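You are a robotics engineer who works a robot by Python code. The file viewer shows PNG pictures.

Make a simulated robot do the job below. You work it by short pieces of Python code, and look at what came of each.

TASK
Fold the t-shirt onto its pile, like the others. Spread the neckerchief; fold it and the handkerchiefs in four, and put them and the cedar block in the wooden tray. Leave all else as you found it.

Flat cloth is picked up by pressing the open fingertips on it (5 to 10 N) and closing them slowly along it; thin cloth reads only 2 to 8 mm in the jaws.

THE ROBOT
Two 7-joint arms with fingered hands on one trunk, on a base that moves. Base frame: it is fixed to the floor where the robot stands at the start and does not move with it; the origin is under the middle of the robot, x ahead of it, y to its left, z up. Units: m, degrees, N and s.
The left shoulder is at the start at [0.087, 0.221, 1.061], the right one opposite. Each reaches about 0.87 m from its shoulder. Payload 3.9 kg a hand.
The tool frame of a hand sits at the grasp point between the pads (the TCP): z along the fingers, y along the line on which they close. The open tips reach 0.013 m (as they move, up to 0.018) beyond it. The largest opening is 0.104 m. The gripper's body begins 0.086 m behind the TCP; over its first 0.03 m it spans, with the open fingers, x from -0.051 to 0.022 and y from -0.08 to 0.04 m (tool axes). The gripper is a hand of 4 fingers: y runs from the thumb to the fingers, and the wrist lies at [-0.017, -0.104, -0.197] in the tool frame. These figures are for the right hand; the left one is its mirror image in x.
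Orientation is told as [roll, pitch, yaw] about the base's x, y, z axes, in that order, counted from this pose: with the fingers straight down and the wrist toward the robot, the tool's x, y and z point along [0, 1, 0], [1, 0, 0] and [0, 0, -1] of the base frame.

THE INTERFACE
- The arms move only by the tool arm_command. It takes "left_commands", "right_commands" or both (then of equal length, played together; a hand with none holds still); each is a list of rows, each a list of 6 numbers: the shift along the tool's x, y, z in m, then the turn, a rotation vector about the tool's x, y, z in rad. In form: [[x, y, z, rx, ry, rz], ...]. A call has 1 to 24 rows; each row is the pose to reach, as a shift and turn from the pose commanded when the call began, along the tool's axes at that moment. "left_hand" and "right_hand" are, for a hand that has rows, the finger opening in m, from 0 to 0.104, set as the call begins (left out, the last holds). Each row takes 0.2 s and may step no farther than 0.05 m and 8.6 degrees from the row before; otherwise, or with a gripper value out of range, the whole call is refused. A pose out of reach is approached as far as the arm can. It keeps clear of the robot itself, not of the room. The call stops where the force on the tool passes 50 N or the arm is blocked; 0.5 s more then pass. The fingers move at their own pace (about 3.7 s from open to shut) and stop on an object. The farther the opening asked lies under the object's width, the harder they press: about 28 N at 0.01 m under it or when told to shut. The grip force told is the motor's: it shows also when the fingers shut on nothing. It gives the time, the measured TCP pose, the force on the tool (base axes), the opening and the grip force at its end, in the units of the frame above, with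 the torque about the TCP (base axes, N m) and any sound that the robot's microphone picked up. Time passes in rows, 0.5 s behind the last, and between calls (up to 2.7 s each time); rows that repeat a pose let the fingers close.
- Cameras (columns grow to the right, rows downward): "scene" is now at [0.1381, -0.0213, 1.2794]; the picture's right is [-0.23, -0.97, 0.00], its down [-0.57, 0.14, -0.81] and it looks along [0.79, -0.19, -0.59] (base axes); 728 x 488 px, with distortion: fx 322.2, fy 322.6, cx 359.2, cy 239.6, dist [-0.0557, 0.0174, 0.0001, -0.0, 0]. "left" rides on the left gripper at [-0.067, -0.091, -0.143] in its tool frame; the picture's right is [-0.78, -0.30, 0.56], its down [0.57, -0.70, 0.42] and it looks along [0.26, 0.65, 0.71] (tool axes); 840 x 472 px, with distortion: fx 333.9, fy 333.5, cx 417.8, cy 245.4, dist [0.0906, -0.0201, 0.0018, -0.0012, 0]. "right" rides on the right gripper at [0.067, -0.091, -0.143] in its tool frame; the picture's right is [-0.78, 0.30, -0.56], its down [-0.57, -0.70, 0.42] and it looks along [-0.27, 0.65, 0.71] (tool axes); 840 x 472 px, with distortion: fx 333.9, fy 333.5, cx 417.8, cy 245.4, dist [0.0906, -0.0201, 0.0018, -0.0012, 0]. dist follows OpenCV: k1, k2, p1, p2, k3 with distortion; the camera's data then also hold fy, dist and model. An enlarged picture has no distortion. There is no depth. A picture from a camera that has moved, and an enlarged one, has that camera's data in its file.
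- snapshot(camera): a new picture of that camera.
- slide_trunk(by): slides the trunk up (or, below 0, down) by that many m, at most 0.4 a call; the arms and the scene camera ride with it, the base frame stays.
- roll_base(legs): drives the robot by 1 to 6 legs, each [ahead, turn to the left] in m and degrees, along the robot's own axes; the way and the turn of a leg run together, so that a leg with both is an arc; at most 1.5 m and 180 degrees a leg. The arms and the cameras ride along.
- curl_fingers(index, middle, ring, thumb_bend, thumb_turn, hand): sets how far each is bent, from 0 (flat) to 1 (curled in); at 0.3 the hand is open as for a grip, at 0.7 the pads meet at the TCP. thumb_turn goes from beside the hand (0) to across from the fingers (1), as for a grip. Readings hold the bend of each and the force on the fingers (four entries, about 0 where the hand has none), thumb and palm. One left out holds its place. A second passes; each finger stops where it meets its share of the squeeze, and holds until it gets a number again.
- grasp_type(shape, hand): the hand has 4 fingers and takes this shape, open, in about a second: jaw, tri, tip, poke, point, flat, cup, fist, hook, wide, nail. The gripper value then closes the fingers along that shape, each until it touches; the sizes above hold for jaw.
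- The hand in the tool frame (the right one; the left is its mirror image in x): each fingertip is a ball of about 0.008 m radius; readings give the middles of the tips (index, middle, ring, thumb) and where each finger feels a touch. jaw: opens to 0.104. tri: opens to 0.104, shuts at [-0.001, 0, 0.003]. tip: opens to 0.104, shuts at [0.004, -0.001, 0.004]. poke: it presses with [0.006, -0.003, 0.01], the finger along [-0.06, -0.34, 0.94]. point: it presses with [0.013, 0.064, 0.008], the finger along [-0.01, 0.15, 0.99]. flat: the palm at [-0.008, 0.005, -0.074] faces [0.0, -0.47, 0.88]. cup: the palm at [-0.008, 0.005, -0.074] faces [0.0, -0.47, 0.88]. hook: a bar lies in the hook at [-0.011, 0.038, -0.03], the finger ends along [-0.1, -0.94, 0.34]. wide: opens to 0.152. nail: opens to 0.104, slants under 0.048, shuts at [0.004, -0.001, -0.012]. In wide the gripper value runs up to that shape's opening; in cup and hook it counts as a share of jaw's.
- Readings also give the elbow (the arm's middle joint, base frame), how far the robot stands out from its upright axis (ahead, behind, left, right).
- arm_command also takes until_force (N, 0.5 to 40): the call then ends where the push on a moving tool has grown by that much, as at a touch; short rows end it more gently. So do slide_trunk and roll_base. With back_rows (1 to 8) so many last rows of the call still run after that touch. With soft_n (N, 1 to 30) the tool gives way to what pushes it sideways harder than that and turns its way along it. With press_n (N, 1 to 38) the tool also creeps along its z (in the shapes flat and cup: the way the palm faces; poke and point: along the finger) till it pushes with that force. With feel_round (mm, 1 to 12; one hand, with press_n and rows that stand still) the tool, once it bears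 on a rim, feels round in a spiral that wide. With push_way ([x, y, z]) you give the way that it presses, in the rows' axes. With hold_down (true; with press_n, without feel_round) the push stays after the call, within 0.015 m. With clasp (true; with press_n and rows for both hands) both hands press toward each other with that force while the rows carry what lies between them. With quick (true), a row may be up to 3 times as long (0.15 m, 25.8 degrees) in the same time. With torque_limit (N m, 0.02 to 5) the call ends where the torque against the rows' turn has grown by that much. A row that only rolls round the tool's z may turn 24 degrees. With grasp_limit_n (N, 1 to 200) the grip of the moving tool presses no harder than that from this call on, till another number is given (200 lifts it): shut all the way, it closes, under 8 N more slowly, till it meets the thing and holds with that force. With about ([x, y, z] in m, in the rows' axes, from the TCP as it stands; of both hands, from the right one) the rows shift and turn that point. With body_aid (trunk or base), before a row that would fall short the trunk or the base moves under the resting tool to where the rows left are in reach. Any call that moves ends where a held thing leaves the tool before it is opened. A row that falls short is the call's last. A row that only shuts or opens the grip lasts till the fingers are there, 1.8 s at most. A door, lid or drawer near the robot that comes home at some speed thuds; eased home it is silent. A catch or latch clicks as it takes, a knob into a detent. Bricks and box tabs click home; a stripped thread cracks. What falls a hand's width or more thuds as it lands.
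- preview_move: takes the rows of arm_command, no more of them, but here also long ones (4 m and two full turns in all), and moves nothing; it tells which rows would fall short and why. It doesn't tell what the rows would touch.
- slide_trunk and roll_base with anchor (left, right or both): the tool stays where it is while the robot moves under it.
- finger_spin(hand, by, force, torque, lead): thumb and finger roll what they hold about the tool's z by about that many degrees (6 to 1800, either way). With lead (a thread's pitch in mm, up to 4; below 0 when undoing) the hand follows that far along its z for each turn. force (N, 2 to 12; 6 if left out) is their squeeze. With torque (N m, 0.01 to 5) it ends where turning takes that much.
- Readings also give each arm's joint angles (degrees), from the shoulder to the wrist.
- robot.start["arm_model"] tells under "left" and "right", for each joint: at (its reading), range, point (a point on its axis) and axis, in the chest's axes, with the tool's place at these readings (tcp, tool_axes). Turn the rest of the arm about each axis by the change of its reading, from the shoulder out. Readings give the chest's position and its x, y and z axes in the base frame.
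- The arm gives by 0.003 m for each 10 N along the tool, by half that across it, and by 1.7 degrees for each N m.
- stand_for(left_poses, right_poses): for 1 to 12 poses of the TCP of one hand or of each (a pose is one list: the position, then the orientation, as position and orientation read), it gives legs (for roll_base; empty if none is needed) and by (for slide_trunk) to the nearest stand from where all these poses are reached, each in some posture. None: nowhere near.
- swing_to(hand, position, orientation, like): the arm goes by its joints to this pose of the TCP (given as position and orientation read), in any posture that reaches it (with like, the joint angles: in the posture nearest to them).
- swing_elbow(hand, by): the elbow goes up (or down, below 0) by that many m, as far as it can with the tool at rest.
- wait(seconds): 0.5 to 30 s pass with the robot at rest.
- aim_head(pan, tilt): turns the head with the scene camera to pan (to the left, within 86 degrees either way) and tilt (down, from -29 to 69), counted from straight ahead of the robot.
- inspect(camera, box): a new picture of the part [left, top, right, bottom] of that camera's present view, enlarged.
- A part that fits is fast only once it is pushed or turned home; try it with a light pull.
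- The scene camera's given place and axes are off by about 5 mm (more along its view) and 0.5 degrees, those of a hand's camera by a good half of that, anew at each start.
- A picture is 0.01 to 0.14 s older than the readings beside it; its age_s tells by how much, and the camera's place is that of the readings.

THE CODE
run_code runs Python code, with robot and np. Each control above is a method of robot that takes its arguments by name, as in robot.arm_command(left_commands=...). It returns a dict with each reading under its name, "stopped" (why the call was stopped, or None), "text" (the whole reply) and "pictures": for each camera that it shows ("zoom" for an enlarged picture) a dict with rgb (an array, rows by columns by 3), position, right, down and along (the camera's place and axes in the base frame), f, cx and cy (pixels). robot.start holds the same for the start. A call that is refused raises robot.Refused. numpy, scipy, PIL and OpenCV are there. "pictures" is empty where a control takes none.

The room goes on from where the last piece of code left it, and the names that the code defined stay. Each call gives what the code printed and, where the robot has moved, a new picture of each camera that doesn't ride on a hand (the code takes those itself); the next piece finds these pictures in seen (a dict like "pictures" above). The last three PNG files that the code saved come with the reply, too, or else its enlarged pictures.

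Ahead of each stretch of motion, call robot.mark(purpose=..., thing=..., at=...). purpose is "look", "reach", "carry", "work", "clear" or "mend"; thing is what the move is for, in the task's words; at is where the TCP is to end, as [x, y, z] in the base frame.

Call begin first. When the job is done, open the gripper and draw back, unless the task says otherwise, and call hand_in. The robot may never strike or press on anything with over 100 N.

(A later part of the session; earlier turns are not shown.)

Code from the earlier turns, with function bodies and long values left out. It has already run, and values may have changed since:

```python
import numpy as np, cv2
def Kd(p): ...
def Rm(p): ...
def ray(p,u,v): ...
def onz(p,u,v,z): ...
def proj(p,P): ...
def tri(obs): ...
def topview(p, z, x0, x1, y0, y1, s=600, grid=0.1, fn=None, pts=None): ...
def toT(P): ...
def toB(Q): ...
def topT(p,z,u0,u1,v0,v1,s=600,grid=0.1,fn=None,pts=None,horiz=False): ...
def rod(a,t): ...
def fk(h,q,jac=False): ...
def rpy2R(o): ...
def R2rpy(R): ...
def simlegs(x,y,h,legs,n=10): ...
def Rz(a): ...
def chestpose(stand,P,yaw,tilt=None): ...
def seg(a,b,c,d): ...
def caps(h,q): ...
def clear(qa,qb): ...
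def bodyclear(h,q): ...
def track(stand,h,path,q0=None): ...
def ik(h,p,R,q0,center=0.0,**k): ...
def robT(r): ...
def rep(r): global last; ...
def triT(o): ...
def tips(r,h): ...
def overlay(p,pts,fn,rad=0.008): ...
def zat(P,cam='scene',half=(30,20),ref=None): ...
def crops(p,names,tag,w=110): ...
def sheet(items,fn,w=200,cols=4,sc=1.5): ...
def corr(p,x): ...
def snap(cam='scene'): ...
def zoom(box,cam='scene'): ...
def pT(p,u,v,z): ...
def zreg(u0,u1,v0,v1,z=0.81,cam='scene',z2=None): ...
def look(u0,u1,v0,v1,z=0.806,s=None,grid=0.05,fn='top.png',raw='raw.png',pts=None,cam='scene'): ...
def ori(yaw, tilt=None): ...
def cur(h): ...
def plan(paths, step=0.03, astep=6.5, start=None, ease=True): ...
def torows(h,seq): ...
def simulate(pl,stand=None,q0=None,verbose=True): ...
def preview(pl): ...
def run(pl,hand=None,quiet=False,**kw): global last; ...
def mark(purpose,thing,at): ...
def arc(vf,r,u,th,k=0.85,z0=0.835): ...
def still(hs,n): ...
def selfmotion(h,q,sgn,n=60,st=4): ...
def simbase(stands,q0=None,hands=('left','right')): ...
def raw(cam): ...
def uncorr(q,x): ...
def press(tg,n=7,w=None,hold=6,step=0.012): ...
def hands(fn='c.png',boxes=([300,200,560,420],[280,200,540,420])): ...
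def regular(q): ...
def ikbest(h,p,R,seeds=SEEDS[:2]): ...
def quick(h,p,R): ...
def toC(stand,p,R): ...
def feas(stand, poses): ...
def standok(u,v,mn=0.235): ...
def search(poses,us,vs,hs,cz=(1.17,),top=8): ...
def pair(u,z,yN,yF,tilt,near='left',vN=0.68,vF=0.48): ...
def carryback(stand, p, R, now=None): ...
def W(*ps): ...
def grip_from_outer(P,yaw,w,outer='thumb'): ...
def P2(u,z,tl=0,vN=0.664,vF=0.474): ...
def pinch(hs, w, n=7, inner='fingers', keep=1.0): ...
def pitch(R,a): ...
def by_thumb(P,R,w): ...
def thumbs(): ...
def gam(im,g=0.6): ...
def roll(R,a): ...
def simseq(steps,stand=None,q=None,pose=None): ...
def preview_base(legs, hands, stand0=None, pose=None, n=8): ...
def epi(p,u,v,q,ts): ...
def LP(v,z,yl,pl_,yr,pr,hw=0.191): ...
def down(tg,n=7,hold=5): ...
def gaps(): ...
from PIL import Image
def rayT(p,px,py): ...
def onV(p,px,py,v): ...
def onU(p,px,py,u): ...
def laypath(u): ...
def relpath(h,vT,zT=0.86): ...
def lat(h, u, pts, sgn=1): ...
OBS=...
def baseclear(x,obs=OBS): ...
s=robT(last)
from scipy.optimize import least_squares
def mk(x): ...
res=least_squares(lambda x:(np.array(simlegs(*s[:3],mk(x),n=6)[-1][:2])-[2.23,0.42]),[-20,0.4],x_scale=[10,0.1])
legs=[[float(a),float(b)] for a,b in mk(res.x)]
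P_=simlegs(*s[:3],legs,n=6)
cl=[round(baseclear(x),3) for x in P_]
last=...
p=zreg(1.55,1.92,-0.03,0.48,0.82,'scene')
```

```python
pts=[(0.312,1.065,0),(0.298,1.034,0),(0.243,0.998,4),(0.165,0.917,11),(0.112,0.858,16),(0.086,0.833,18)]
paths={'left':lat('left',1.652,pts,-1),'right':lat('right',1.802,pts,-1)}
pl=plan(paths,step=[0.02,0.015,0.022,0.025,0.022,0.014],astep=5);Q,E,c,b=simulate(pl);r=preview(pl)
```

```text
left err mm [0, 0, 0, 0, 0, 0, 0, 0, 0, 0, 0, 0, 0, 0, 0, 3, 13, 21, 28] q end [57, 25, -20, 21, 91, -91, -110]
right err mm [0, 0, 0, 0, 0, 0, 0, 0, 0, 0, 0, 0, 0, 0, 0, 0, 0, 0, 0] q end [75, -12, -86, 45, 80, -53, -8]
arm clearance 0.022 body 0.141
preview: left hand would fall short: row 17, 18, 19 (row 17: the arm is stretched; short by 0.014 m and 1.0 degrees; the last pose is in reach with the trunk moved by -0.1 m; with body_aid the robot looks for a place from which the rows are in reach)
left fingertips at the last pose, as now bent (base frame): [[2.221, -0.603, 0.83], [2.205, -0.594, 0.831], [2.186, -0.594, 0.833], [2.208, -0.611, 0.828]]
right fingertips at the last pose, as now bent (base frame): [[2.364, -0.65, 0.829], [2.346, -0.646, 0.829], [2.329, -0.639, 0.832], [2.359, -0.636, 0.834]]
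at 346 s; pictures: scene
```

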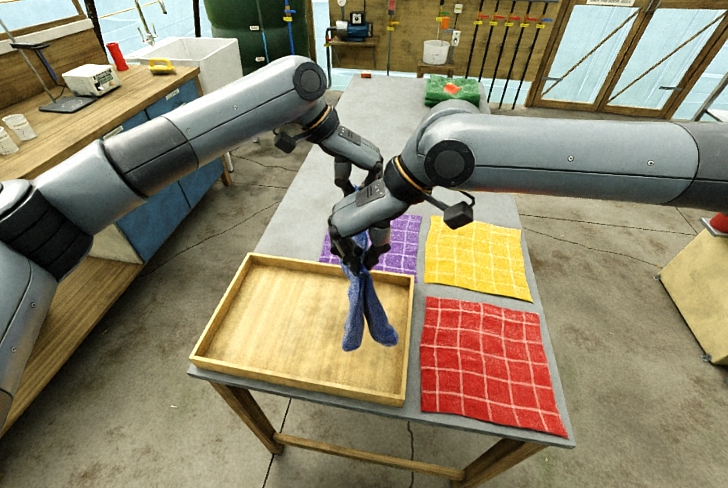

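```python
ps=snap('scene')
print('foot',pT(ps,278,454,0.0))
for z in (0.1,0.13,0.16,0.2): print(z,pT(ps,285,436,z).round(3),pT(ps,455,470,z).round(3))
p=zreg(1.25,1.92,0.15,0.80,0.8,'scene');Image.fromarray(p['rgb']).save('raw.png')
topT(p,0.802,1.25,1.95,0.15,0.80,s=1300,grid=0.05,fn='top.png')
s0=robT(last);po_={h:cur(h) for h in('left','right')}
for stand in [(2.17,0.405,190,1.256),(2.17,0.405,190,1.2),(2.17,0.41,180,1.2),(2.17,0.41,185,1.2),(2.19,0.41,188,1.2)]:
    s=np.array(stand,float);print(stand)
    po={h:carryback(s0,*po_[h],now=s) for h in po_}
    simseq([('arm',{h:paths[h][:1] for h in paths}),('arm',{h:paths[h][1:] for h in paths})],stand=s,pose=po)
```

```text
foot [1.88134127 0.03780884 0.        ]
0.1 [1.834 0.069 0.1  ] [1.832 0.703 0.1  ]
0.13 [1.84  0.076 0.13 ] [1.838 0.696 0.13 ]
0.16 [1.845 0.083 0.16 ] [1.844 0.689 0.16 ]
0.2 [1.853 0.093 0.2  ] [1.851 0.681 0.2  ]
(2.17, 0.405, 190, 1.256)
arm stand [  2.17   0.4  190.     1.26] err 0.000 clr 0.053 body 0.142 jm 3 q2max [49, 65] [[68, 49, -55, 103, 105, -70, -38], [50, 53, -49, 141, 72, -69, 11]] 
arm stand [  2.17   0.4  190.     1.26] err 0.000 clr 0.055 body 0.145 jm 6 q2max [53, 47] [[40, 40, -34, 55, 110, -86, -98], [71, -4, -88, 68, 67, -55, 11]] 
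(2.17, 0.405, 190, 1.2)
arm stand [  2.17   0.4  190.     1.2 ] err 0.000 clr 0.053 body 0.142 jm 3 q2max [50, 66] [[73, 50, -53, 102, 110, -74, -36], [61, 57, -47, 141, 84, -68, 13]] 
arm stand [  2.17   0.4  190.     1.2 ] err 0.000 clr 0.055 body 0.145 jm 5 q2max [56, 51] [[40, 47, -34, 67, 114, -85, -90], [79, 0, -87, 76, 73, -58, 15]] 
(2.17, 0.41, 180, 1.2)
arm stand [  2.17   0.41 180.     1.2 ] err 0.000 clr 0.053 body 0.146 jm 12 q2max [66, 62] [[63, 67, -45, 112, 112, -72, -33], [74, 47, -58, 132, 87, -63, 10]] 
arm stand [  2.17   0.41 180.     1.2 ] err 0.000 clr 0.055 body 0.135 jm 7 q2max [69, 42] [[23, 58, -20, 76, 116, -85, -89], [85, -16, -88, 60, 81, -56, 4]] 
(2.17, 0.41, 185, 1.2)
arm stand [  2.17   0.41 185.     1.2 ] err 0.000 clr 0.054 body 0.146 jm 8 q2max [58, 63] [[69, 59, -50, 107, 111, -73, -35], [69, 52, -54, 136, 85, -65, 12]] 
arm stand [  2.17   0.41 185.     1.2 ] err 0.000 clr 0.055 body 0.147 jm 9 q2max [63, 47] [[32, 53, -28, 71, 115, -85, -89], [82, -8, -88, 68, 77, -56, 10]] 
(2.19, 0.41, 188, 1.2)
arm stand [  2.19   0.41 188.     1.2 ] err 0.000 clr 0.053 body 0.164 jm 9 q2max [51, 64] [[73, 51, -52, 99, 111, -75, -38], [68, 56, -53, 135, 87, -64, 10]] 
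arm stand [  2.19   0.41 188.     1.2 ] err 0.000 clr 0.055 body 0.165 jm 10 q2max [56, 51] [[42, 47, -33, 61, 114, -87, -92], [80, -4, -87, 68, 77, -57, 8]]
at 346 s; pictures: raw.png, top.png
```

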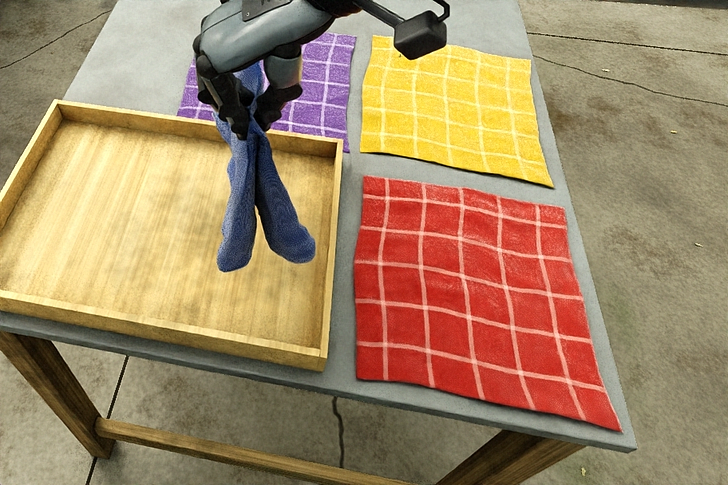

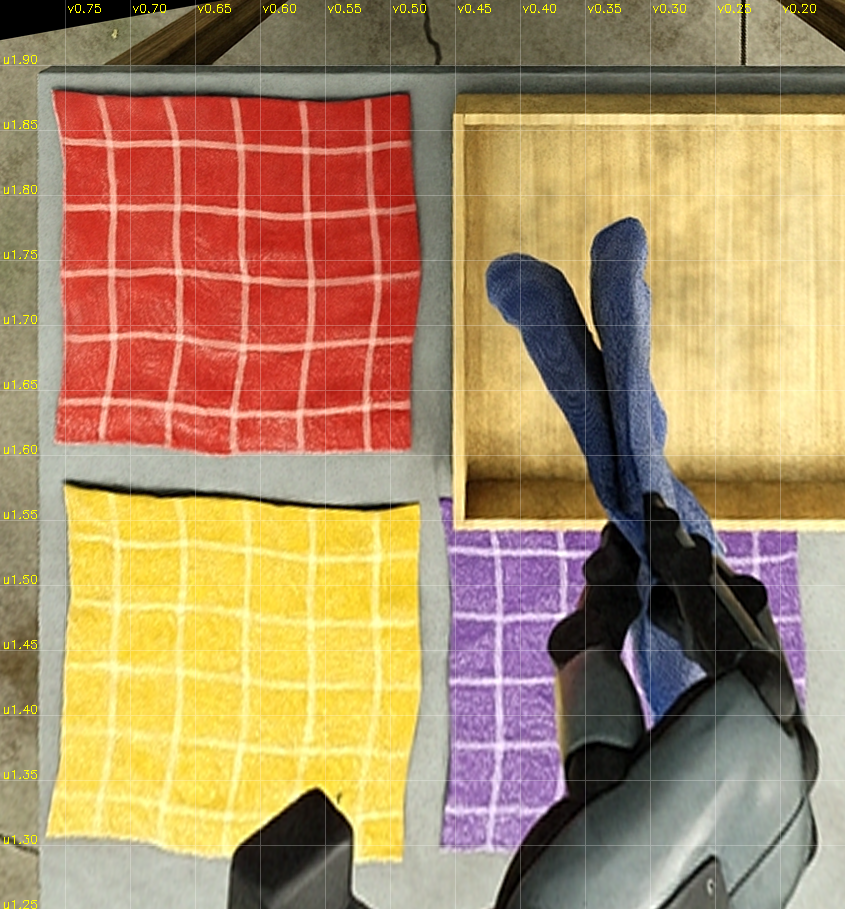

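```python
RF=ori(180)
HK={'red':(1.741,0.617),'yellow':(1.432,0.617),'purple':(1.428,0.324)}
def both(f): return {h:f(h,-1 if h=='left' else 1) for h in('left','right')}
def routine(name,ub=1.76,vb=0.617,ut=1.69,half=0.108):
    u,v=HK[name];st=[]
    st.append(('arm',both(lambda h,s:[((u,v+s*half,0.9),RF),((u,v+s*half,0.814),RF)])))
    st.append(('arm',both(lambda h,s:[((u,v+s*half,0.97),RF),((ub-0.14,vb+s*half,0.97),RF)])))
    st.append(('arm',both(lambda h,s:[((ub-0.07,vb+s*half,0.89),pitch(RF,-12)),((ub,vb+s*half,0.822),pitch(RF,-25)),((ub+0.035,vb+s*half,0.85),pitch(RF,-18))])))
    st.append(('arm',both(lambda h,s:[((ub+0.02,vb+s*(half+0.0),0.885),ori(180+s*20)),((ub-0.05+s*0.044,vb+s*0.05,0.88),ori(180+s*75)),((ub-0.05+s*0.044,vb,0.86),ori(180+s*90)),((ub-0.05+s*0.044,vb,0.814),ori(180+s*90))])))
    st.append(('arm',both(lambda h,s:[((ub-0.05+s*0.044,vb,1.0),ori(180+s*90)),((ut+s*0.044,0.41,1.02),ori(180+s*90))])))
    st.append(('arm',both(lambda h,s:lat(h,ut+s*0.044,[(0.41,0.95,0),(0.35,0.89,10),(0.29,0.83,20),(0.27,0.9,10)],-1))))
    return st
qn={'left':np.array([20,48,-40,105,15,-65,60.]),'right':np.array([20,48,-40,105,15,-65,60.])}
for stand in [(2.17,0.41,180,1.2),(2.17,0.41,172,1.2),(2.17,0.45,180,1.16)]:
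    s=np.array(stand,float);print('=====',stand)
    po=both(lambda h,sg:(np.array([1.68,0.45+sg*0.11,0.95]),RF));q=qn
    for nm in ('yellow','purple'):
        _,q,po=simseq(routine(nm,ub=1.74),stand=s,q=q,pose=po)
```

```text
===== (2.17, 0.41, 180, 1.2)
arm stand [  2.17   0.41 180.     1.2 ] err 0.011 clr 0.032 body 0.153 jm 14 q2max [49, 69] [[81, -9, -117, 21, 82, -39, 69], [48, 46, -55, 63, 49, -43, 33]] 
arm stand [  2.17   0.41 180.     1.2 ] err 0.000 clr 0.032 body 0.169 jm 20 q2max [30, 89] [[89, 30, -89, 102, 51, -76, 99], [34, 89, -45, 122, 54, -53, 56]] 
arm stand [  2.17   0.41 180.     1.2 ] err 0.000 clr 0.032 body -0.047 jm 12 q2max [29, 103] [[1, 3, -69, 106, -49, -82, 67], [-27, 103, -33, 132, -43, -40, 131]] 
arm stand [  2.17   0.41 180.     1.2 ] err 0.063 clr 0.015 body -0.044 jm 3 q2max [31, 143] [[66, 9, -74, 68, 81, -47, -26], [-63, 144, 17, 117, 22, 24, 35]] 
arm stand [  2.17   0.41 180.     1.2 ] err 0.050 clr -0.003 body 0.182 jm 3 q2max [52, 143] [[67, 52, -55, 108, 100, -66, -25], [-63, 144, 57, 115, -26, 32, 111]] 
arm stand [  2.17   0.41 180.     1.2 ] err 0.281 clr 0.039 body 0.119 jm 3 q2max [56, 143] [[32, 56, -33, 105, 102, -68, -55], [-63, 144, 62, 141, 84, -15, 6]] 
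arm stand [  2.17   0.41 180.     1.2 ] err 0.308 clr 0.160 body 0.151 jm 3 q2max [55, 143] [[52, 36, -60, 65, 38, -49, 48], [-63, 144, 40, 117, 28, -22, 116]] 
arm stand [  2.17   0.41 180.     1.2 ] err 0.286 clr 0.032 body 0.212 jm 3 q2max [51, 143] [[89, 30, -89, 102, 51, -76, 99], [-50, 135, 27, 117, 59, -24, 77]] 
arm stand [  2.17   0.41 180.     1.2 ] err 0.038 clr 0.032 body -0.047 jm 3 q2max [29, 143] [[1, 3, -69, 106, -49, -82, 67], [-63, 128, -1, 129, -44, -49, 155]] 
arm stand [  2.17   0.41 180.     1.2 ] err 0.063 clr 0.015 body -0.044 jm 3 q2max [31, 143] [[66, 9, -74, 68, 81, -47, -26], [-63, 144, 17, 117, 22, 24, 35]] 
arm stand [  2.17   0.41 180.     1.2 ] err 0.050 clr -0.003 body 0.182 jm 3 q2max [52, 143] [[67, 52, -55, 108, 100, -66, -25], [-63, 144, 57, 115, -26, 32, 111]] 
arm stand [  2.17   0.41 180.     1.2 ] err 0.281 clr 0.039 body 0.119 jm 3 q2max [56, 143] [[32, 56, -33, 105, 102, -68, -55], [-63, 144, 62, 141, 84, -15, 6]] 
===== (2.17, 0.41, 172, 1.2)
arm stand [  2.17   0.41 172.     1.2 ] err 0.000 clr 0.032 body 0.177 jm 14 q2max [56, 59] [[67, 11, -77, 44, 38, -54, 72], [57, 31, -58, 49, 51, -42, 26]] 
arm stand [  2.17   0.41 172.     1.2 ] err 0.000 clr 0.032 body 0.191 jm 27 q2max [41, 76] [[86, 42, -89, 110, 50, -79, 102], [50, 77, -58, 117, 54, -57, 53]] 
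arm stand [  2.17   0.41 172.     1.2 ] err 0.000 clr 0.032 body -0.050 jm 13 q2max [40, 85] [[-5, 5, -64, 110, -53, -81, 67], [-15, 86, -38, 131, -27, -35, 100]] 
arm stand [  2.17   0.41 172.     1.2 ] err 0.000 clr -0.003 body -0.036 jm 7 q2max [38, 100] [[59, 20, -69, 80, 73, -49, -19], [32, 61, -48, 111, 94, -62, -57]] 
arm stand [  2.17   0.41 172.     1.2 ] err 0.000 clr -0.003 body 0.195 jm 19 q2max [64, 73] [[60, 64, -50, 116, 100, -64, -22], [68, 49, -58, 121, 95, -63, -16]] 
arm stand [  2.17   0.41 172.     1.2 ] err 0.000 clr -0.003 body 0.187 jm 23 q2max [63, 47] [[18, 63, -20, 111, 103, -68, -54], [77, 18, -79, 97, 79, -58, -5]] 
arm stand [  2.17   0.41 172.     1.2 ] err 0.001 clr 0.002 body 0.163 jm 20 q2max [62, 21] [[44, 50, -58, 76, 38, -49, 54], [76, -3, -96, 26, 65, -39, 57]] 
arm stand [  2.17   0.41 172.     1.2 ] err 0.000 clr 0.032 body 0.179 jm 27 q2max [65, 77] [[86, 42, -89, 110, 50, -79, 102], [53, 77, -60, 117, 54, -56, 54]] 
arm stand [  2.17   0.41 172.     1.2 ] err 0.000 clr 0.032 body -0.050 jm 13 q2max [40, 85] [[-5, 5, -64, 110, -53, -81, 67], [-15, 86, -38, 131, -27, -35, 100]] 
arm stand [  2.17   0.41 172.     1.2 ] err 0.000 clr -0.003 body -0.036 jm 7 q2max [38, 100] [[59, 20, -69, 80, 73, -49, -19], [32, 61, -48, 111, 94, -62, -57]] 
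arm stand [  2.17   0.41 172.     1.2 ] err 0.000 clr -0.003 body 0.195 jm 19 q2max [64, 73] [[60, 64, -50, 116, 100, -64, -22], [68, 49, -58, 121, 95, -63, -16]] 
arm stand [  2.17   0.41 172.     1.2 ] err 0.000 clr -0.003 body 0.187 jm 23 q2max [63, 47] [[18, 63, -20, 111, 103, -68, -54], [77, 18, -79, 97, 79, -58, -5]] 
===== (2.17, 0.45, 180, 1.16)
arm stand [  2.17   0.45 180.     1.16] err 0.000 clr 0.032 body 0.180 jm 13 q2max [58, 69] [[74, 8, -81, 44, 45, -53, 67], [52, 49, -59, 72, 48, -48, 42]] 
arm stand [  2.17   0.45 180.     1.16] err 0.000 clr 0.032 body 0.191 jm 18 q2max [39, 88] [[93, 40, -88, 109, 56, -76, 97], [45, 88, -50, 126, 57, -60, 60]] 
arm stand [  2.17   0.45 180.     1.16] err 0.001 clr 0.032 body -0.050 jm 3 q2max [39, 101] [[-5, 5, -65, 117, -50, -82, 58], [-38, 102, -18, 141, -31, -44, 118]] 
arm stand [  2.17   0.45 180.     1.16] err 0.012 clr -0.003 body -0.036 jm 3 q2max [38, 103] [[65, 19, -70, 81, 80, -52, -23], [21, 68, -36, 123, 92, -62, -47]] 
arm stand [  2.17   0.45 180.     1.16] err 0.000 clr -0.003 body 0.199 jm 13 q2max [58, 79] [[68, 59, -51, 110, 107, -70, -28], [69, 54, -53, 125, 96, -65, -7]] 
arm stand [  2.17   0.45 180.     1.16] err 0.000 clr -0.003 body 0.201 jm 18 q2max [61, 53] [[32, 62, -27, 105, 109, -73, -56], [80, 23, -77, 101, 80, -60, 3]] 
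arm stand [  2.17   0.45 180.     1.16] err 0.000 clr 0.002 body 0.188 jm 38 q2max [60, 29] [[54, 45, -61, 71, 45, -50, 46], [70, 15, -76, 51, 41, -55, 65]] 
arm stand [  2.17   0.45 180.     1.16] err 0.000 clr 0.032 body 0.197 jm 18 q2max [58, 89] [[92, 40, -88, 109, 56, -76, 97], [47, 89, -52, 126, 58, -59, 60]] 
arm stand [  2.17   0.45 180.     1.16] err 0.001 clr 0.032 body -0.050 jm 3 q2max [39, 101] [[-5, 5, -65, 117, -50, -82, 58], [-38, 102, -19, 141, -31, -44, 118]] 
arm stand [  2.17   0.45 180.     1.16] err 0.012 clr -0.003 body -0.036 jm 3 q2max [38, 103] [[65, 19, -70, 81, 80, -52, -23], [21, 68, -36, 123, 92, -62, -47]] 
arm stand [  2.17   0.45 180.     1.16] err 0.000 clr -0.003 body 0.199 jm 13 q2max [58, 79] [[68, 59, -51, 110, 107, -70, -28], [69, 54, -53, 125, 96, -65, -7]] 
arm stand [  2.17   0.45 180.     1.16] err 0.000 clr -0.003 body 0.201 jm 18 q2max [61, 53] [[32, 62, -27, 105, 109, -73, -56], [80, 23, -77, 101, 80, -60, 3]]
at 346 s; pictures: none, as the robot has not moved
```

```python
pL,RL_=cur('left');pR,RR_=cur('right');d=(pR-pL)/np.linalg.norm(pR-pL)
for sp in (0.10,0.09,0.08):
    pl_=plan({'left':[(pL,RL_)],'right':[(pR,RR_)]})
    pl_=plan({'left':[(pR-d*sp,RL_)],'right':[(pR,RR_)]},step=0.02)
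    print(sp);preview(pl_)
```

```text
0.1
preview: every row is in reach
left fingertips at the last pose, as now bent (base frame): [[2.323, -0.386, 1.103], [2.305, -0.38, 1.102], [2.287, -0.383, 1.106], [2.311, -0.397, 1.104]]
right fingertips at the last pose, as now bent (base frame): [[2.422, -0.402, 1.102], [2.404, -0.401, 1.102], [2.386, -0.397, 1.105], [2.414, -0.388, 1.103]]
0.09
preview: every row is in reach
left fingertips at the last pose, as now bent (base frame): [[2.333, -0.387, 1.103], [2.315, -0.381, 1.102], [2.297, -0.384, 1.106], [2.321, -0.398, 1.104]]
right fingertips at the last pose, as now bent (base frame): [[2.422, -0.402, 1.102], [2.404, -0.401, 1.102], [2.386, -0.397, 1.105], [2.414, -0.388, 1.103]]
0.08
preview: every row is in reach
left fingertips at the last pose, as now bent (base frame): [[2.342, -0.388, 1.103], [2.325, -0.382, 1.102], [2.307, -0.385, 1.106], [2.331, -0.399, 1.104]]
right fingertips at the last pose, as now bent (base frame): [[2.422, -0.402, 1.102], [2.404, -0.401, 1.102], [2.386, -0.397, 1.105], [2.414, -0.388, 1.103]]
at 346 s; pictures: scene
```

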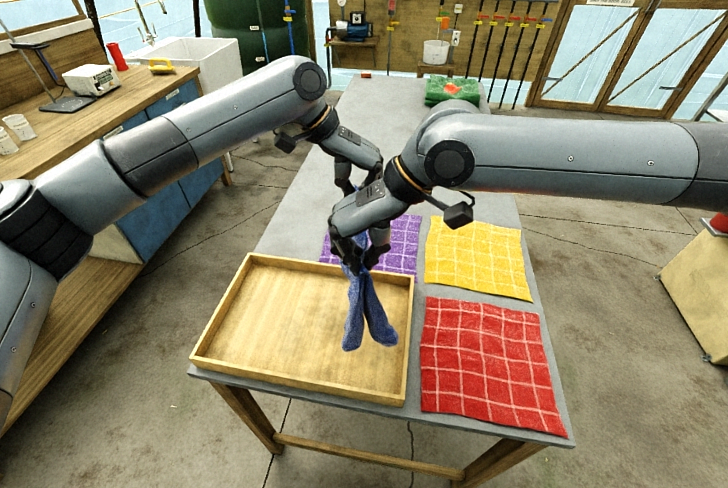

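```python
print('neckerchief, trunk only')
for dz in (-0.08,-0.1):
    st1,q1,po1=simseq([('base',[[0.0001,0]],('left','right'),dz),('arm',{h:paths[h][:1] for h in paths}),('arm',{h:paths[h][1:] for h in paths})])
def routine(name,ub=1.67,vb=0.605,ut=1.69,half=0.108):
    u,v=HK[name];st=[]
    st.append(('arm',both(lambda h,s:[((u,v+s*half,0.9),RF),((u,v+s*half,0.814),RF)])))
    if name=='red':
        st.append(('arm',both(lambda h,s:[((u,v+s*half,0.96),RF)])))
        st.append(('arm',both(lambda h,s:[((u-0.07,vb+s*half,0.89),pitch(RF,10)),((u-0.135,vb+s*half,0.822),pitch(RF,20)),((u-0.165,vb+s*half,0.85),pitch(RF,15))])))
        uc=u-0.08;ur=u-0.16
    else:
        st.append(('arm',both(lambda h,s:[((u,v+s*half,0.95),RF),((ub-0.14,vb+s*half,0.96),RF)])))
        st.append(('arm',both(lambda h,s:[((ub-0.07,vb+s*half,0.89),pitch(RF,-12)),((ub,vb+s*half,0.822),pitch(RF,-22)),((ub+0.03,vb+s*half,0.85),pitch(RF,-15))])))
        uc=ub-0.055;ur=ub+0.02
    st.append(('arm',both(lambda h,s:[((ur,vb+s*(half+0.0),0.885),ori(180+s*20)),((uc+s*0.047,vb+s*0.05,0.88),ori(180+s*75)),((uc+s*0.047,vb,0.86),ori(180+s*90)),((uc+s*0.047,vb,0.814),ori(180+s*90))])))
    st.append(('arm',both(lambda h,s:[((uc+s*0.047,vb,1.0),ori(180+s*90)),((ut+s*0.047,0.41,1.02),ori(180+s*90))])))
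    st.append(('arm',both(lambda h,s:lat(h,ut+s*0.047,[(0.41,0.95,0),(0.35,0.89,10),(0.29,0.83,20),(0.27,0.9,10)],-1))))
    return st
for stand in [(2.17,0.41,172,1.16),(2.175,0.41,168,1.16)]:
    s=np.array(stand,float);print('=====',stand)
    po=both(lambda h,sg:(np.array([1.68,0.45+sg*0.11,0.95]),RF));q=qn
    for nm in ('red','yellow','purple'):
        print(nm);_,q,po=simseq(routine(nm),stand=s,q=q,pose=po)
```

```text
neckerchief, trunk only
base stand [  2.24   0.42 190.35   1.18] err 0.000 clr 0.053 body 0.232 jm 21 q2max [41, 64] [[85, 41, -54, 79, 110, -78, -35], [75, 61, -47, 120, 111, -71, -14]] [[1.64, 0.32, 1.11], [1.79, 0.34, 1.11]]
arm stand [  2.24   0.42 190.35   1.18] err 0.000 clr 0.054 body 0.212 jm 17 q2max [41, 60] [[81, 41, -54, 79, 112, -80, -45], [73, 59, -53, 127, 95, -64, 3]] 
arm stand [  2.24   0.42 190.35   1.18] err 0.002 clr 0.016 body 0.170 jm 18 q2max [46, 55] [[62, 29, -24, 23, 97, -97, -103], [83, -3, -83, 61, 83, -59, 0]] 
base stand [  2.24   0.42 190.35   1.16] err 0.000 clr 0.053 body 0.232 jm 21 q2max [41, 64] [[87, 41, -53, 77, 111, -80, -34], [77, 61, -46, 118, 113, -72, -13]] [[1.64, 0.32, 1.11], [1.79, 0.34, 1.11]]
arm stand [  2.24   0.42 190.35   1.16] err 0.000 clr 0.054 body 0.212 jm 18 q2max [41, 60] [[83, 41, -54, 78, 114, -81, -45], [76, 60, -52, 126, 98, -65, 3]] 
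arm stand [  2.24   0.42 190.35   1.16] err 0.000 clr 0.024 body 0.175 jm 18 q2max [47, 56] [[61, 34, -33, 32, 108, -96, -98], [85, -1, -82, 63, 84, -60, 1]] 
===== (2.17, 0.41, 172, 1.16)
red
arm stand [  2.17   0.41 172.     1.16] err 0.000 clr 0.032 body 0.153 jm 3 q2max [57, 64] [[67, 34, -95, 122, 27, -92, 118], [-7, 58, -23, 132, 24, -62, 42]] 
arm stand [  2.17   0.41 172.     1.16] err 0.000 clr 0.032 body 0.153 jm 3 q2max [43, 62] [[101, 44, -96, 134, 59, -85, 125], [5, 32, -2, 141, 30, -101, 22]] 
arm stand [  2.17   0.41 172.     1.16] err 0.000 clr 0.032 body 0.186 jm 8 q2max [45, 71] [[78, 36, -86, 93, 61, -72, 88], [59, 61, -68, 96, 65, -62, 44]] 
arm stand [  2.17   0.41 172.     1.16] err 0.000 clr 0.002 body 0.195 jm 25 q2max [45, 73] [[62, 22, -66, 78, 79, -53, -23], [39, 61, -50, 110, 98, -64, -54]] 
arm stand [  2.17   0.41 172.     1.16] err 0.000 clr 0.002 body 0.205 jm 22 q2max [65, 71] [[64, 65, -48, 115, 105, -67, -22], [73, 50, -56, 121, 101, -65, -14]] 
arm stand [  2.17   0.41 172.     1.16] err 0.000 clr 0.002 body 0.196 jm 22 q2max [65, 49] [[20, 66, -17, 112, 106, -70, -51], [81, 20, -77, 100, 83, -60, -3]] 
yellow
arm stand [  2.17   0.41 172.     1.16] err 0.000 clr 0.004 body 0.189 jm 33 q2max [64, 46] [[69, 16, -75, 52, 39, -59, 72], [58, 35, -58, 56, 52, -47, 28]] 
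arm stand [  2.17   0.41 172.     1.16] err 0.000 clr 0.032 body 0.199 jm 40 q2max [41, 66] [[87, 41, -85, 98, 54, -75, 91], [64, 67, -64, 101, 60, -59, 48]] 
arm stand [  2.17   0.41 172.     1.16] err 0.000 clr 0.032 body 0.001 jm 13 q2max [42, 78] [[9, 6, -55, 111, -36, -88, 61], [6, 79, -42, 131, 3, -44, 76]] 
arm stand [  2.17   0.41 172.     1.16] err 0.000 clr 0.002 body 0.015 jm 12 q2max [45, 84] [[66, 16, -62, 62, 86, -55, -35], [46, 55, -52, 99, 99, -66, -58]] 
arm stand [  2.17   0.41 172.     1.16] err 0.000 clr 0.002 body 0.198 jm 23 q2max [65, 65] [[64, 65, -48, 115, 105, -67, -22], [73, 50, -56, 121, 101, -65, -14]] 
arm stand [  2.17   0.41 172.     1.16] err 0.000 clr 0.002 body 0.196 jm 22 q2max [65, 49] [[20, 66, -17, 112, 106, -70, -51], [81, 20, -77, 100, 83, -60, -3]] 
purple
arm stand [  2.17   0.41 172.     1.16] err 0.000 clr 0.007 body 0.178 jm 28 q2max [65, 24] [[48, 55, -61, 81, 42, -51, 56], [75, 5, -82, 39, 51, -48, 58]] 
arm stand [  2.17   0.41 172.     1.16] err 0.000 clr 0.032 body 0.187 jm 32 q2max [66, 67] [[87, 41, -85, 98, 54, -75, 91], [66, 67, -67, 102, 61, -57, 49]] 
arm stand [  2.17   0.41 172.     1.16] err 0.000 clr 0.032 body 0.001 jm 13 q2max [42, 79] [[9, 6, -55, 111, -36, -88, 61], [6, 79, -42, 131, 3, -44, 76]] 
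arm stand [  2.17   0.41 172.     1.16] err 0.000 clr 0.002 body 0.015 jm 12 q2max [45, 84] [[66, 16, -62, 62, 86, -55, -35], [46, 55, -52, 99, 99, -66, -58]] 
arm stand [  2.17   0.41 172.     1.16] err 0.000 clr 0.002 body 0.198 jm 23 q2max [65, 65] [[64, 65, -48, 115, 105, -67, -22], [73, 50, -56, 121, 101, -65, -14]] 
arm stand [  2.17   0.41 172.     1.16] err 0.000 clr 0.002 body 0.196 jm 22 q2max [65, 49] [[20, 66, -17, 112, 106, -70, -51], [81, 20, -77, 100, 83, -60, -3]] 
===== (2.175, 0.41, 168, 1.16)
red
arm stand [  2.17   0.41 168.     1.16] err 0.000 clr 0.032 body 0.145 jm 3 q2max [56, 65] [[63, 39, -93, 124, 25, -93, 118], [2, 56, -29, 129, 25, -64, 41]] 
arm stand [  2.17   0.41 168.     1.16] err 0.000 clr 0.032 body 0.160 jm 4 q2max [48, 71] [[99, 49, -96, 137, 58, -87, 125], [14, 71, -17, 140, 49, -75, 47]] 
arm stand [  2.17   0.41 168.     1.16] err 0.000 clr 0.032 body 0.187 jm 11 q2max [50, 70] [[76, 42, -85, 96, 60, -72, 89], [64, 54, -71, 91, 66, -62, 42]] 
arm stand [  2.17   0.41 168.     1.16] err 0.000 clr 0.002 body 0.203 jm 29 q2max [50, 67] [[59, 28, -64, 82, 78, -53, -21], [46, 55, -54, 105, 98, -65, -55]] 
arm stand [  2.17   0.41 168.     1.16] err 0.000 clr 0.002 body 0.213 jm 27 q2max [70, 64] [[59, 71, -44, 117, 106, -67, -21], [76, 44, -58, 116, 101, -66, -17]] 
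arm stand [  2.17   0.41 168.     1.16] err 0.000 clr 0.002 body 0.190 jm 26 q2max [69, 43] [[12, 68, -10, 114, 107, -70, -52], [84, 14, -78, 95, 86, -59, -7]] 
yellow
arm stand [  2.17   0.41 168.     1.16] err 0.000 clr 0.004 body 0.198 jm 31 q2max [66, 38] [[66, 22, -72, 58, 37, -61, 74], [64, 26, -60, 44, 56, -44, 22]] 
arm stand [  2.17   0.41 168.     1.16] err 0.000 clr 0.032 body 0.208 jm 40 q2max [47, 58] [[85, 47, -85, 101, 54, -75, 92], [67, 59, -65, 96, 60, -60, 45]] 
arm stand [  2.17   0.41 168.     1.16] err 0.000 clr 0.032 body -0.002 jm 16 q2max [47, 70] [[6, 7, -51, 113, -38, -87, 60], [12, 71, -44, 128, 7, -47, 67]] 
arm stand [  2.17   0.41 168.     1.16] err 0.000 clr 0.002 body 0.009 jm 15 q2max [49, 74] [[63, 22, -60, 67, 83, -55, -32], [51, 48, -55, 93, 100, -68, -59]] 
arm stand [  2.17   0.41 168.     1.16] err 0.000 clr 0.002 body 0.206 jm 27 q2max [70, 58] [[59, 71, -44, 117, 106, -67, -21], [76, 44, -58, 116, 101, -66, -17]] 
arm stand [  2.17   0.41 168.     1.16] err 0.000 clr 0.002 body 0.190 jm 26 q2max [69, 43] [[12, 68, -10, 114, 107, -70, -52], [84, 14, -78, 95, 86, -59, -7]] 
purple
arm stand [  2.17   0.41 168.     1.16] err 0.008 clr 0.007 body 0.155 jm 14 q2max [67, 17] [[45, 61, -58, 84, 42, -50, 58], [84, -9, -107, 22, 83, -38, 52]] 
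arm stand [  2.17   0.41 168.     1.16] err 0.001 clr 0.032 body 0.167 jm 18 q2max [72, 59] [[85, 47, -85, 101, 54, -75, 92], [69, 60, -68, 96, 61, -58, 46]] 
arm stand [  2.17   0.41 168.     1.16] err 0.000 clr 0.032 body -0.002 jm 16 q2max [47, 70] [[6, 7, -51, 113, -38, -87, 60], [12, 71, -45, 128, 7, -46, 67]] 
arm stand [  2.17   0.41 168.     1.16] err 0.000 clr 0.002 body 0.009 jm 15 q2max [49, 74] [[63, 22, -60, 67, 83, -55, -32], [51, 48, -55, 93, 100, -68, -59]] 
arm stand [  2.17   0.41 168.     1.16] err 0.000 clr 0.002 body 0.206 jm 27 q2max [70, 58] [[59, 71, -44, 117, 106, -67, -21], [76, 44, -58, 116, 101, -66, -17]] 
arm stand [  2.17   0.41 168.     1.16] err 0.000 clr 0.002 body 0.190 jm 26 q2max [69, 43] [[12, 68, -10, 114, 107, -70, -52], [84, 14, -78, 95, 86, -59, -7]]
at 346 s; pictures: none, as the robot has not moved
```

```python
mark('carry','neckerchief',(1.652,0.312,1.065))
r=robot.slide_trunk(by=-0.10,anchor='both');rep(r);last=r
pl=plan({h:paths[h][:1] for h in paths},step=0.015,astep=3);simulate(pl);r=preview(pl)
if 'every row' in r['text']:
    r=run(pl);gaps()
p=zreg(1.55,1.92,-0.03,0.48,0.82,'scene',0.9);Image.fromarray(p['rgb']).save('raw.png')
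hands('h.png')
pts=[(0.298,1.034,0),(0.243,0.998,4),(0.165,0.917,11),(0.112,0.858,16),(0.086,0.833,18)]
paths={'left':lat('left',1.652,[(v,z,a*0.85) for v,z,a in pts],-1),'right':lat('right',1.802,pts,-1)}
pl=plan(paths,step=[0.012,0.02,0.025,0.022,0.014],astep=5);Q,E,c,b=simulate(pl);r=preview(pl)
```

```text
t 347.6 stopped None stand [  2.24    0.416 190.35    1.158]
  left [1.639 0.315 1.107] [  0.   0. 100.] F [1.5, -0.3, -0.5] open 0.0 grip 27.6 fing [0.1, 0.0, 0.0, 0.0, 0.0, 0.0] q [86, 42, -53, 80, 111, -80, -33]
  right [1.786 0.34  1.106] [  1.   0. -80.] F [-1.7, 0.3, -0.5] open 0.0 grip 28.3 fing [0.0, 0.1, 0.0, 0.0, 0.0, 0.0] q [96, 69, -67, 119, 125, -60, -19]
  * stops so far 1
left err mm [0, 0, 0, 0] q end [83, 41, -54, 78, 113, -81, -45]
right err mm [0, 0, 0, 0] q end [76, 60, -53, 126, 98, -64, 3]
arm clearance 0.053 body 0.213
preview: every row is in reach
left fingertips at the last pose, as now bent (base frame): [[2.286, -0.388, 1.061], [2.269, -0.379, 1.06], [2.251, -0.379, 1.064], [2.273, -0.397, 1.062]]
right fingertips at the last pose, as now bent (base frame): [[2.428, -0.435, 1.061], [2.411, -0.431, 1.061], [2.394, -0.423, 1.064], [2.423, -0.42, 1.062]]
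t 349.1 stopped None stand [  2.24    0.416 190.35    1.158]
  left [1.652 0.312 1.065] [ 0.  0. 90.] F [1.6, -0.6, -0.2] open 0.0 grip 28.3 fing [0.0, 0.0, 0.1, 0.1, 0.0, 0.0] q [81, 42, -52, 81, 112, -82, -44]
  right [1.802 0.312 1.065] [ -0.   0. -90.] F [-1.8, 0.7, -0.4] open 0.0 grip 27.9 fing [0.0, 0.1, 0.1, 0.1, 0.0, 0.0] q [97, 67, -75, 127, 109, -50, 0]
  * left joints allow a turn about the tool's z of [50.0, -70.0]
  * right joints allow a turn about the tool's z of [140.0, -80.0]
  * stops so far 1
   gap left 0.0136 28.3
   gap right 0.0134 27.9
left err mm [0, 0, 0, 0, 0, 0, 0, 0, 0, 0, 0, 0, 0, 0, 0, 0, 0] q end [59, 36, -37, 38, 110, -93, -96]
right err mm [0, 0, 0, 0, 0, 0, 0, 0, 0, 0, 0, 0, 0, 0, 0, 0, 0] q end [85, -1, -82, 63, 84, -60, 1]
arm clearance 0.029 body 0.174
preview: every row is in reach
left fingertips at the last pose, as now bent (base frame): [[2.222, -0.603, 0.829], [2.206, -0.594, 0.829], [2.187, -0.595, 0.832], [2.209, -0.612, 0.827]]
right fingertips at the last pose, as now bent (base frame): [[2.364, -0.65, 0.829], [2.347, -0.645, 0.829], [2.33, -0.639, 0.832], [2.359, -0.636, 0.834]]
at 350 s; pictures: scene, raw.png, h.png
```

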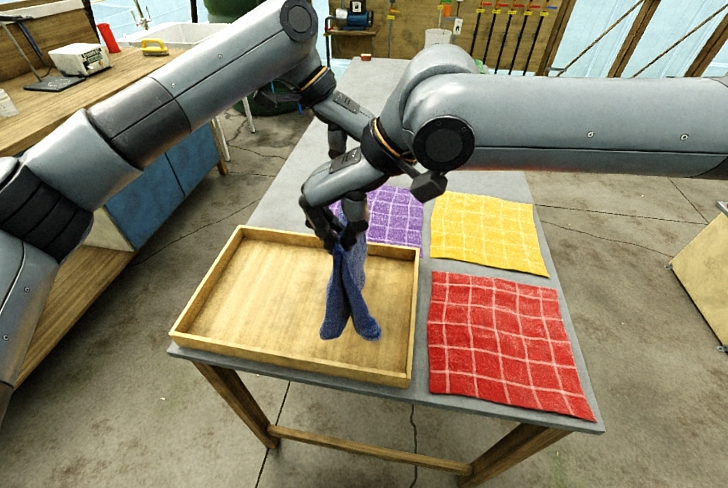

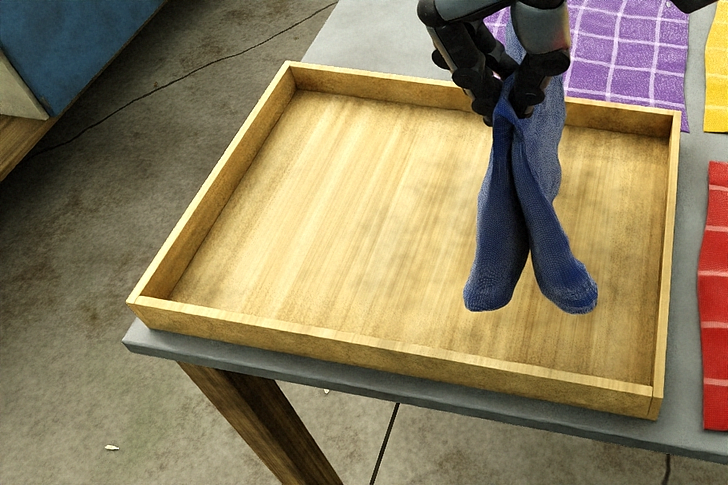

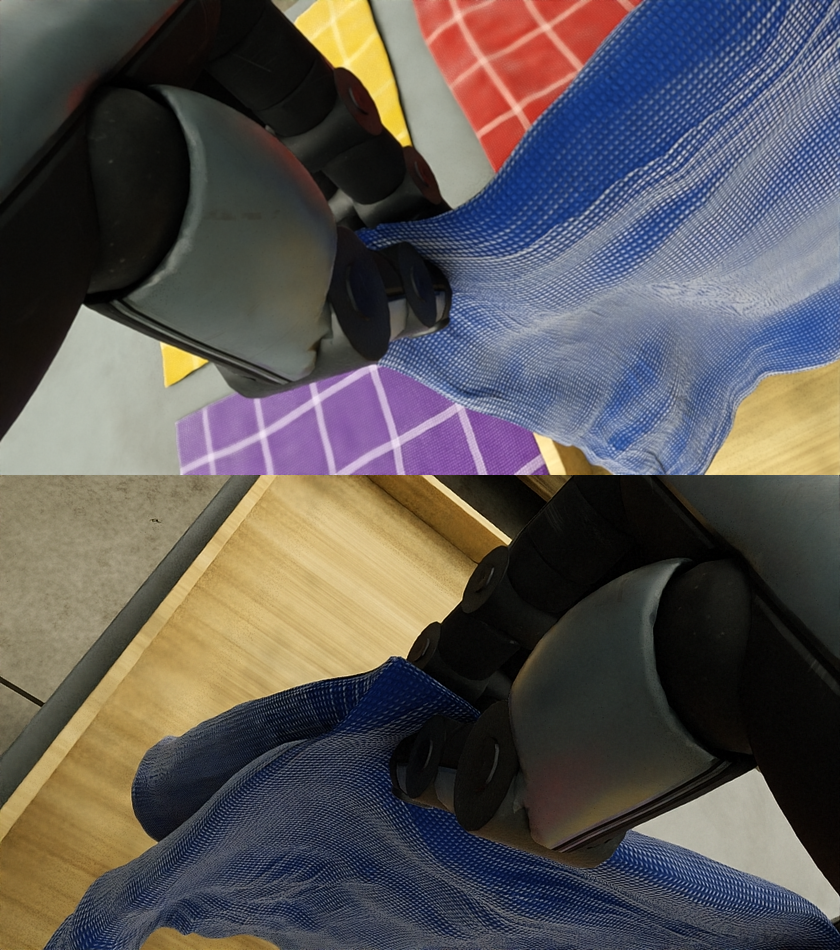

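```python
pr=snap('right')
print(triT([(p,470,307),(pr,150,363)]))
for u in (1.82,1.835,1.85): print(onU(p,488,310,u).round(3),onU(p,575,312,u).round(3))
# tray floor height from the inner corner lines
print('rim corner',pT(p,294,66,0.85).round(3),'floor corner',[pT(p,297,90,z).round(3) for z in (0.80,0.806,0.812)])
```

```text
(array([1.895, 0.342, 0.975]), [0.0246, 0.0246])
[1.82  0.3   0.823] [1.82  0.374 0.844]
[1.835 0.306 0.853] [1.835 0.376 0.873]
[1.85  0.311 0.883] [1.85  0.378 0.902]
rim corner [1.589 0.026 0.85 ] floor corner [array([1.579, 0.011, 0.8  ]), array([1.584, 0.015, 0.806]), array([1.59 , 0.019, 0.812])]
at 350 s; pictures: none, as the robot has not moved
```

```python
mark('carry','neckerchief',(1.652,0.086,0.833))
r=run(pl);gaps()
p=look(1.55,1.92,-0.03,0.48,z=0.815)
hands('h.png')
```

```text
t 353.9 stopped None stand [  2.24    0.416 190.35    1.156]
  left [1.653 0.086 0.833] [  0. -15.  90.] F [0.6, -0.4, 1.7] open 0.0 grip 27.8 fing [0.1, 0.1, 0.1, 0.0, 0.0, 0.0] q [59, 42, -46, 44, 119, -89, -94]
  right [1.802 0.087 0.833] [  0.  18. -90.] F [-0.7, 0.5, -0.2] open 0.0 grip 27.9 fing [0.1, 0.0, 0.0, 0.0, 0.1, 0.0] q [93, -1, -92, 64, 95, -53, 2]
  * left joints allow a turn about the tool's z of [10.0, -70.0]
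  * right joints allow a turn about the tool's z of [40.0, -20.0]
  * stops so far 1
   gap left 0.0136 27.8
   gap right 0.0134 27.9
at 354 s; pictures: scene, raw.png, top.png, h.png
```

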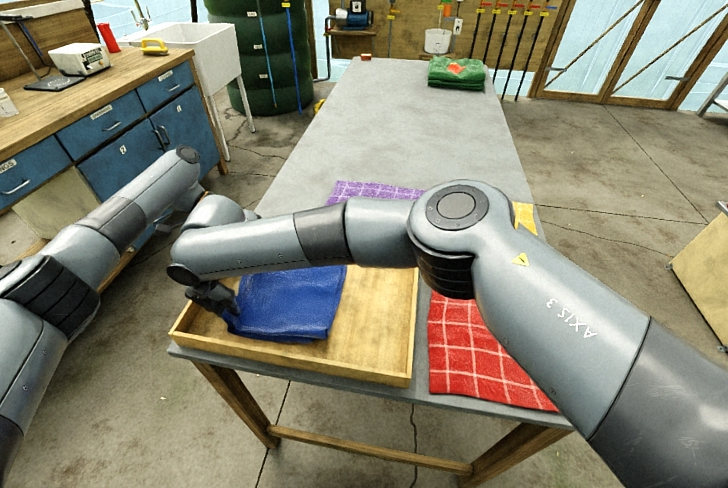

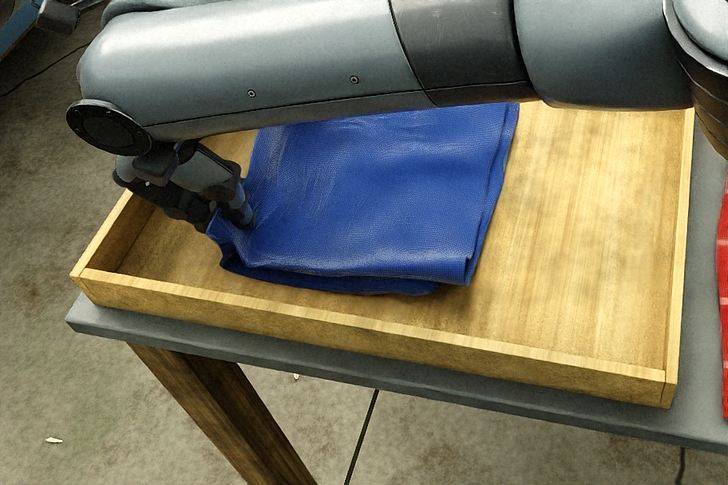

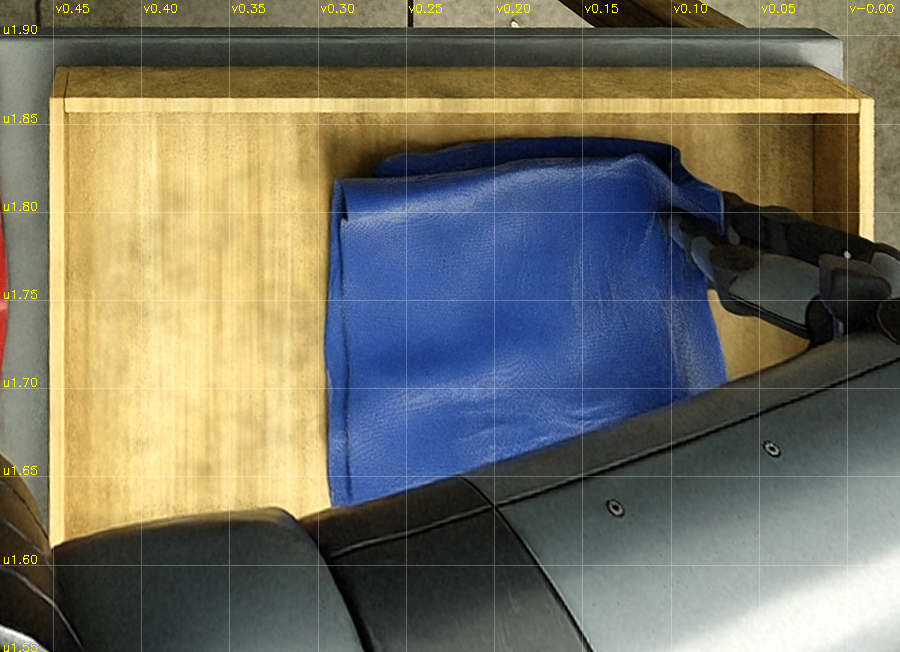

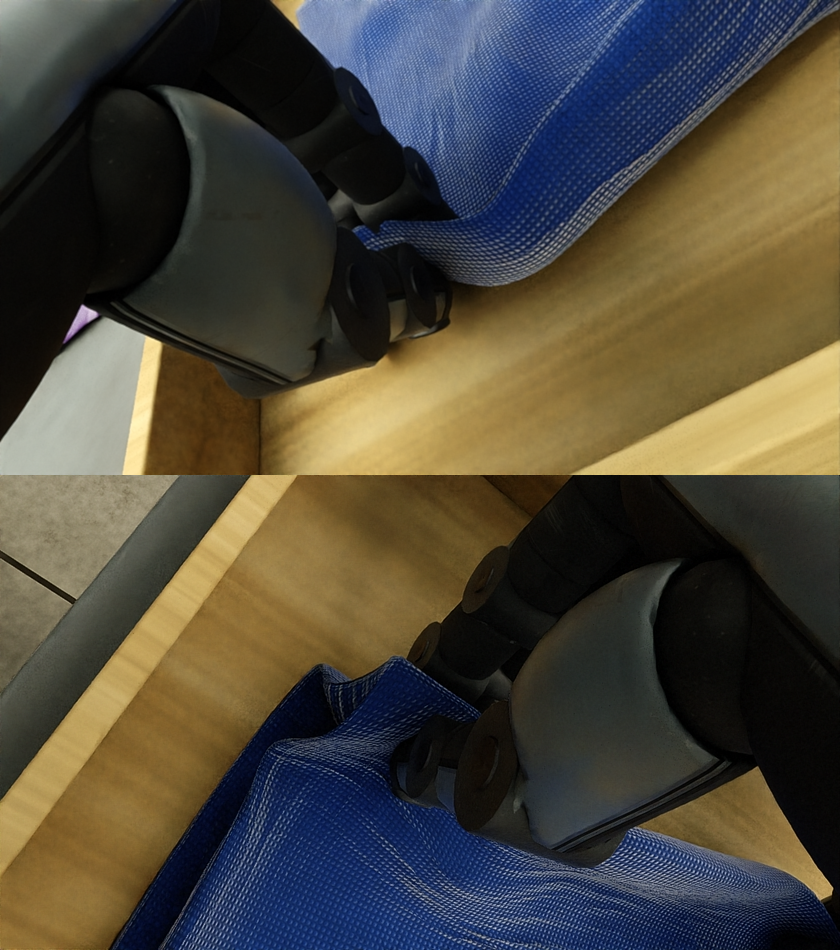

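```python
for stand in [(2.24,0.416,170,1.156),(2.24,0.416,164,1.156),(2.215,0.416,168,1.156)]:
    s=np.array(stand,float);print('=====',stand)
    po=both(lambda h,sg:(np.array([1.68,0.55+sg*0.11,0.95]),RF));q=qn
    _,q,po=simseq(routine('red'),stand=s,q=q,pose=po)
drag={'left':lat('left',1.652,[(0.064,0.846,15)],-1),'right':lat('right',1.802,[(0.064,0.846,18)],-1)}
pl=plan(drag,step=0.009);simulate(pl);r=preview(pl)
```

```text
===== (2.24, 0.416, 170, 1.156)
arm stand [  2.24   0.42 170.     1.16] err 0.000 clr 0.032 body 0.190 jm 16 q2max [51, 71] [[65, 39, -89, 115, 28, -85, 109], [20, 64, -43, 120, 31, -58, 51]] 
arm stand [  2.24   0.42 170.     1.16] err 0.000 clr 0.032 body 0.195 jm 14 q2max [49, 75] [[95, 49, -92, 127, 56, -83, 113], [31, 76, -33, 130, 53, -69, 50]] 
arm stand [  2.24   0.42 170.     1.16] err 0.000 clr 0.032 body 0.214 jm 22 q2max [49, 72] [[77, 34, -82, 77, 63, -70, 76], [67, 44, -70, 72, 69, -62, 34]] 
arm stand [  2.24   0.42 170.     1.16] err 0.000 clr 0.002 body 0.191 jm 40 q2max [44, 60] [[66, 17, -59, 57, 87, -57, -39], [51, 48, -54, 90, 100, -68, -60]] 
arm stand [  2.24   0.42 170.     1.16] err 0.000 clr 0.002 body 0.201 jm 37 q2max [61, 58] [[67, 61, -49, 99, 107, -71, -31], [78, 39, -57, 102, 103, -69, -25]] 
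arm stand [  2.24   0.42 170.     1.16] err 0.000 clr 0.002 body 0.184 jm 27 q2max [62, 38] [[31, 63, -22, 96, 108, -74, -57], [85, 10, -75, 79, 92, -62, -18]] 
===== (2.24, 0.416, 164, 1.156)
arm stand [  2.24   0.42 164.     1.16] err 0.000 clr 0.032 body 0.187 jm 14 q2max [56, 67] [[59, 47, -86, 120, 26, -88, 110], [33, 61, -56, 116, 32, -56, 52]] 
arm stand [  2.24   0.42 164.     1.16] err 0.000 clr 0.032 body 0.192 jm 12 q2max [57, 71] [[91, 58, -91, 132, 55, -86, 115], [48, 72, -49, 126, 53, -67, 52]] 
arm stand [  2.24   0.42 164.     1.16] err 0.000 clr 0.032 body 0.212 jm 18 q2max [57, 66] [[74, 44, -82, 86, 63, -70, 79], [72, 33, -70, 61, 70, -63, 29]] 
arm stand [  2.24   0.42 164.     1.16] err 0.000 clr 0.002 body 0.205 jm 42 q2max [53, 52] [[60, 28, -57, 69, 83, -57, -33], [57, 39, -58, 83, 100, -70, -62]] 
arm stand [  2.24   0.42 164.     1.16] err 0.000 clr 0.002 body 0.215 jm 36 q2max [70, 48] [[60, 71, -43, 105, 108, -70, -30], [82, 30, -59, 95, 104, -70, -28]] 
arm stand [  2.24   0.42 164.     1.16] err 0.000 clr 0.002 body 0.165 jm 17 q2max [69, 29] [[18, 67, -10, 100, 109, -74, -57], [89, 1, -76, 70, 96, -61, -24]] 
===== (2.215, 0.416, 168, 1.156)
arm stand [  2.22   0.42 168.     1.16] err 0.000 clr 0.032 body 0.179 jm 13 q2max [51, 69] [[63, 41, -90, 120, 27, -89, 113], [16, 61, -40, 123, 29, -60, 48]] 
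arm stand [  2.22   0.42 168.     1.16] err 0.000 clr 0.032 body 0.184 jm 10 q2max [51, 73] [[96, 52, -93, 132, 56, -85, 118], [28, 73, -30, 134, 51, -72, 49]] 
arm stand [  2.22   0.42 168.     1.16] err 0.000 clr 0.032 body 0.203 jm 17 q2max [52, 71] [[76, 40, -83, 88, 62, -71, 82], [67, 46, -71, 78, 68, -63, 37]] 
arm stand [  2.22   0.42 168.     1.16] err 0.000 clr 0.002 body 0.200 jm 38 q2max [49, 62] [[62, 25, -60, 71, 83, -55, -30], [51, 49, -55, 95, 99, -67, -58]] 
arm stand [  2.22   0.42 168.     1.16] err 0.000 clr 0.002 body 0.209 jm 36 q2max [67, 58] [[63, 67, -46, 108, 107, -69, -27], [78, 39, -58, 106, 103, -68, -22]] 
arm stand [  2.22   0.42 168.     1.16] err 0.000 clr 0.002 body 0.184 jm 27 q2max [66, 38] [[21, 66, -15, 104, 108, -72, -55], [86, 10, -76, 84, 91, -60, -15]] 
left err mm [0, 0, 0] q end [62, 36, -35, 32, 108, -97, -98]
right err mm [0, 0, 0] q end [88, -7, -82, 54, 88, -60, -2]
arm clearance 0.014 body 0.163
preview: every row is in reach
left fingertips at the last pose, as now bent (base frame): [[2.214, -0.624, 0.842], [2.198, -0.615, 0.842], [2.179, -0.615, 0.845], [2.201, -0.632, 0.84]]
right fingertips at the last pose, as now bent (base frame): [[2.357, -0.672, 0.842], [2.34, -0.667, 0.841], [2.323, -0.661, 0.845], [2.352, -0.657, 0.847]]
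at 354 s; pictures: scene
```

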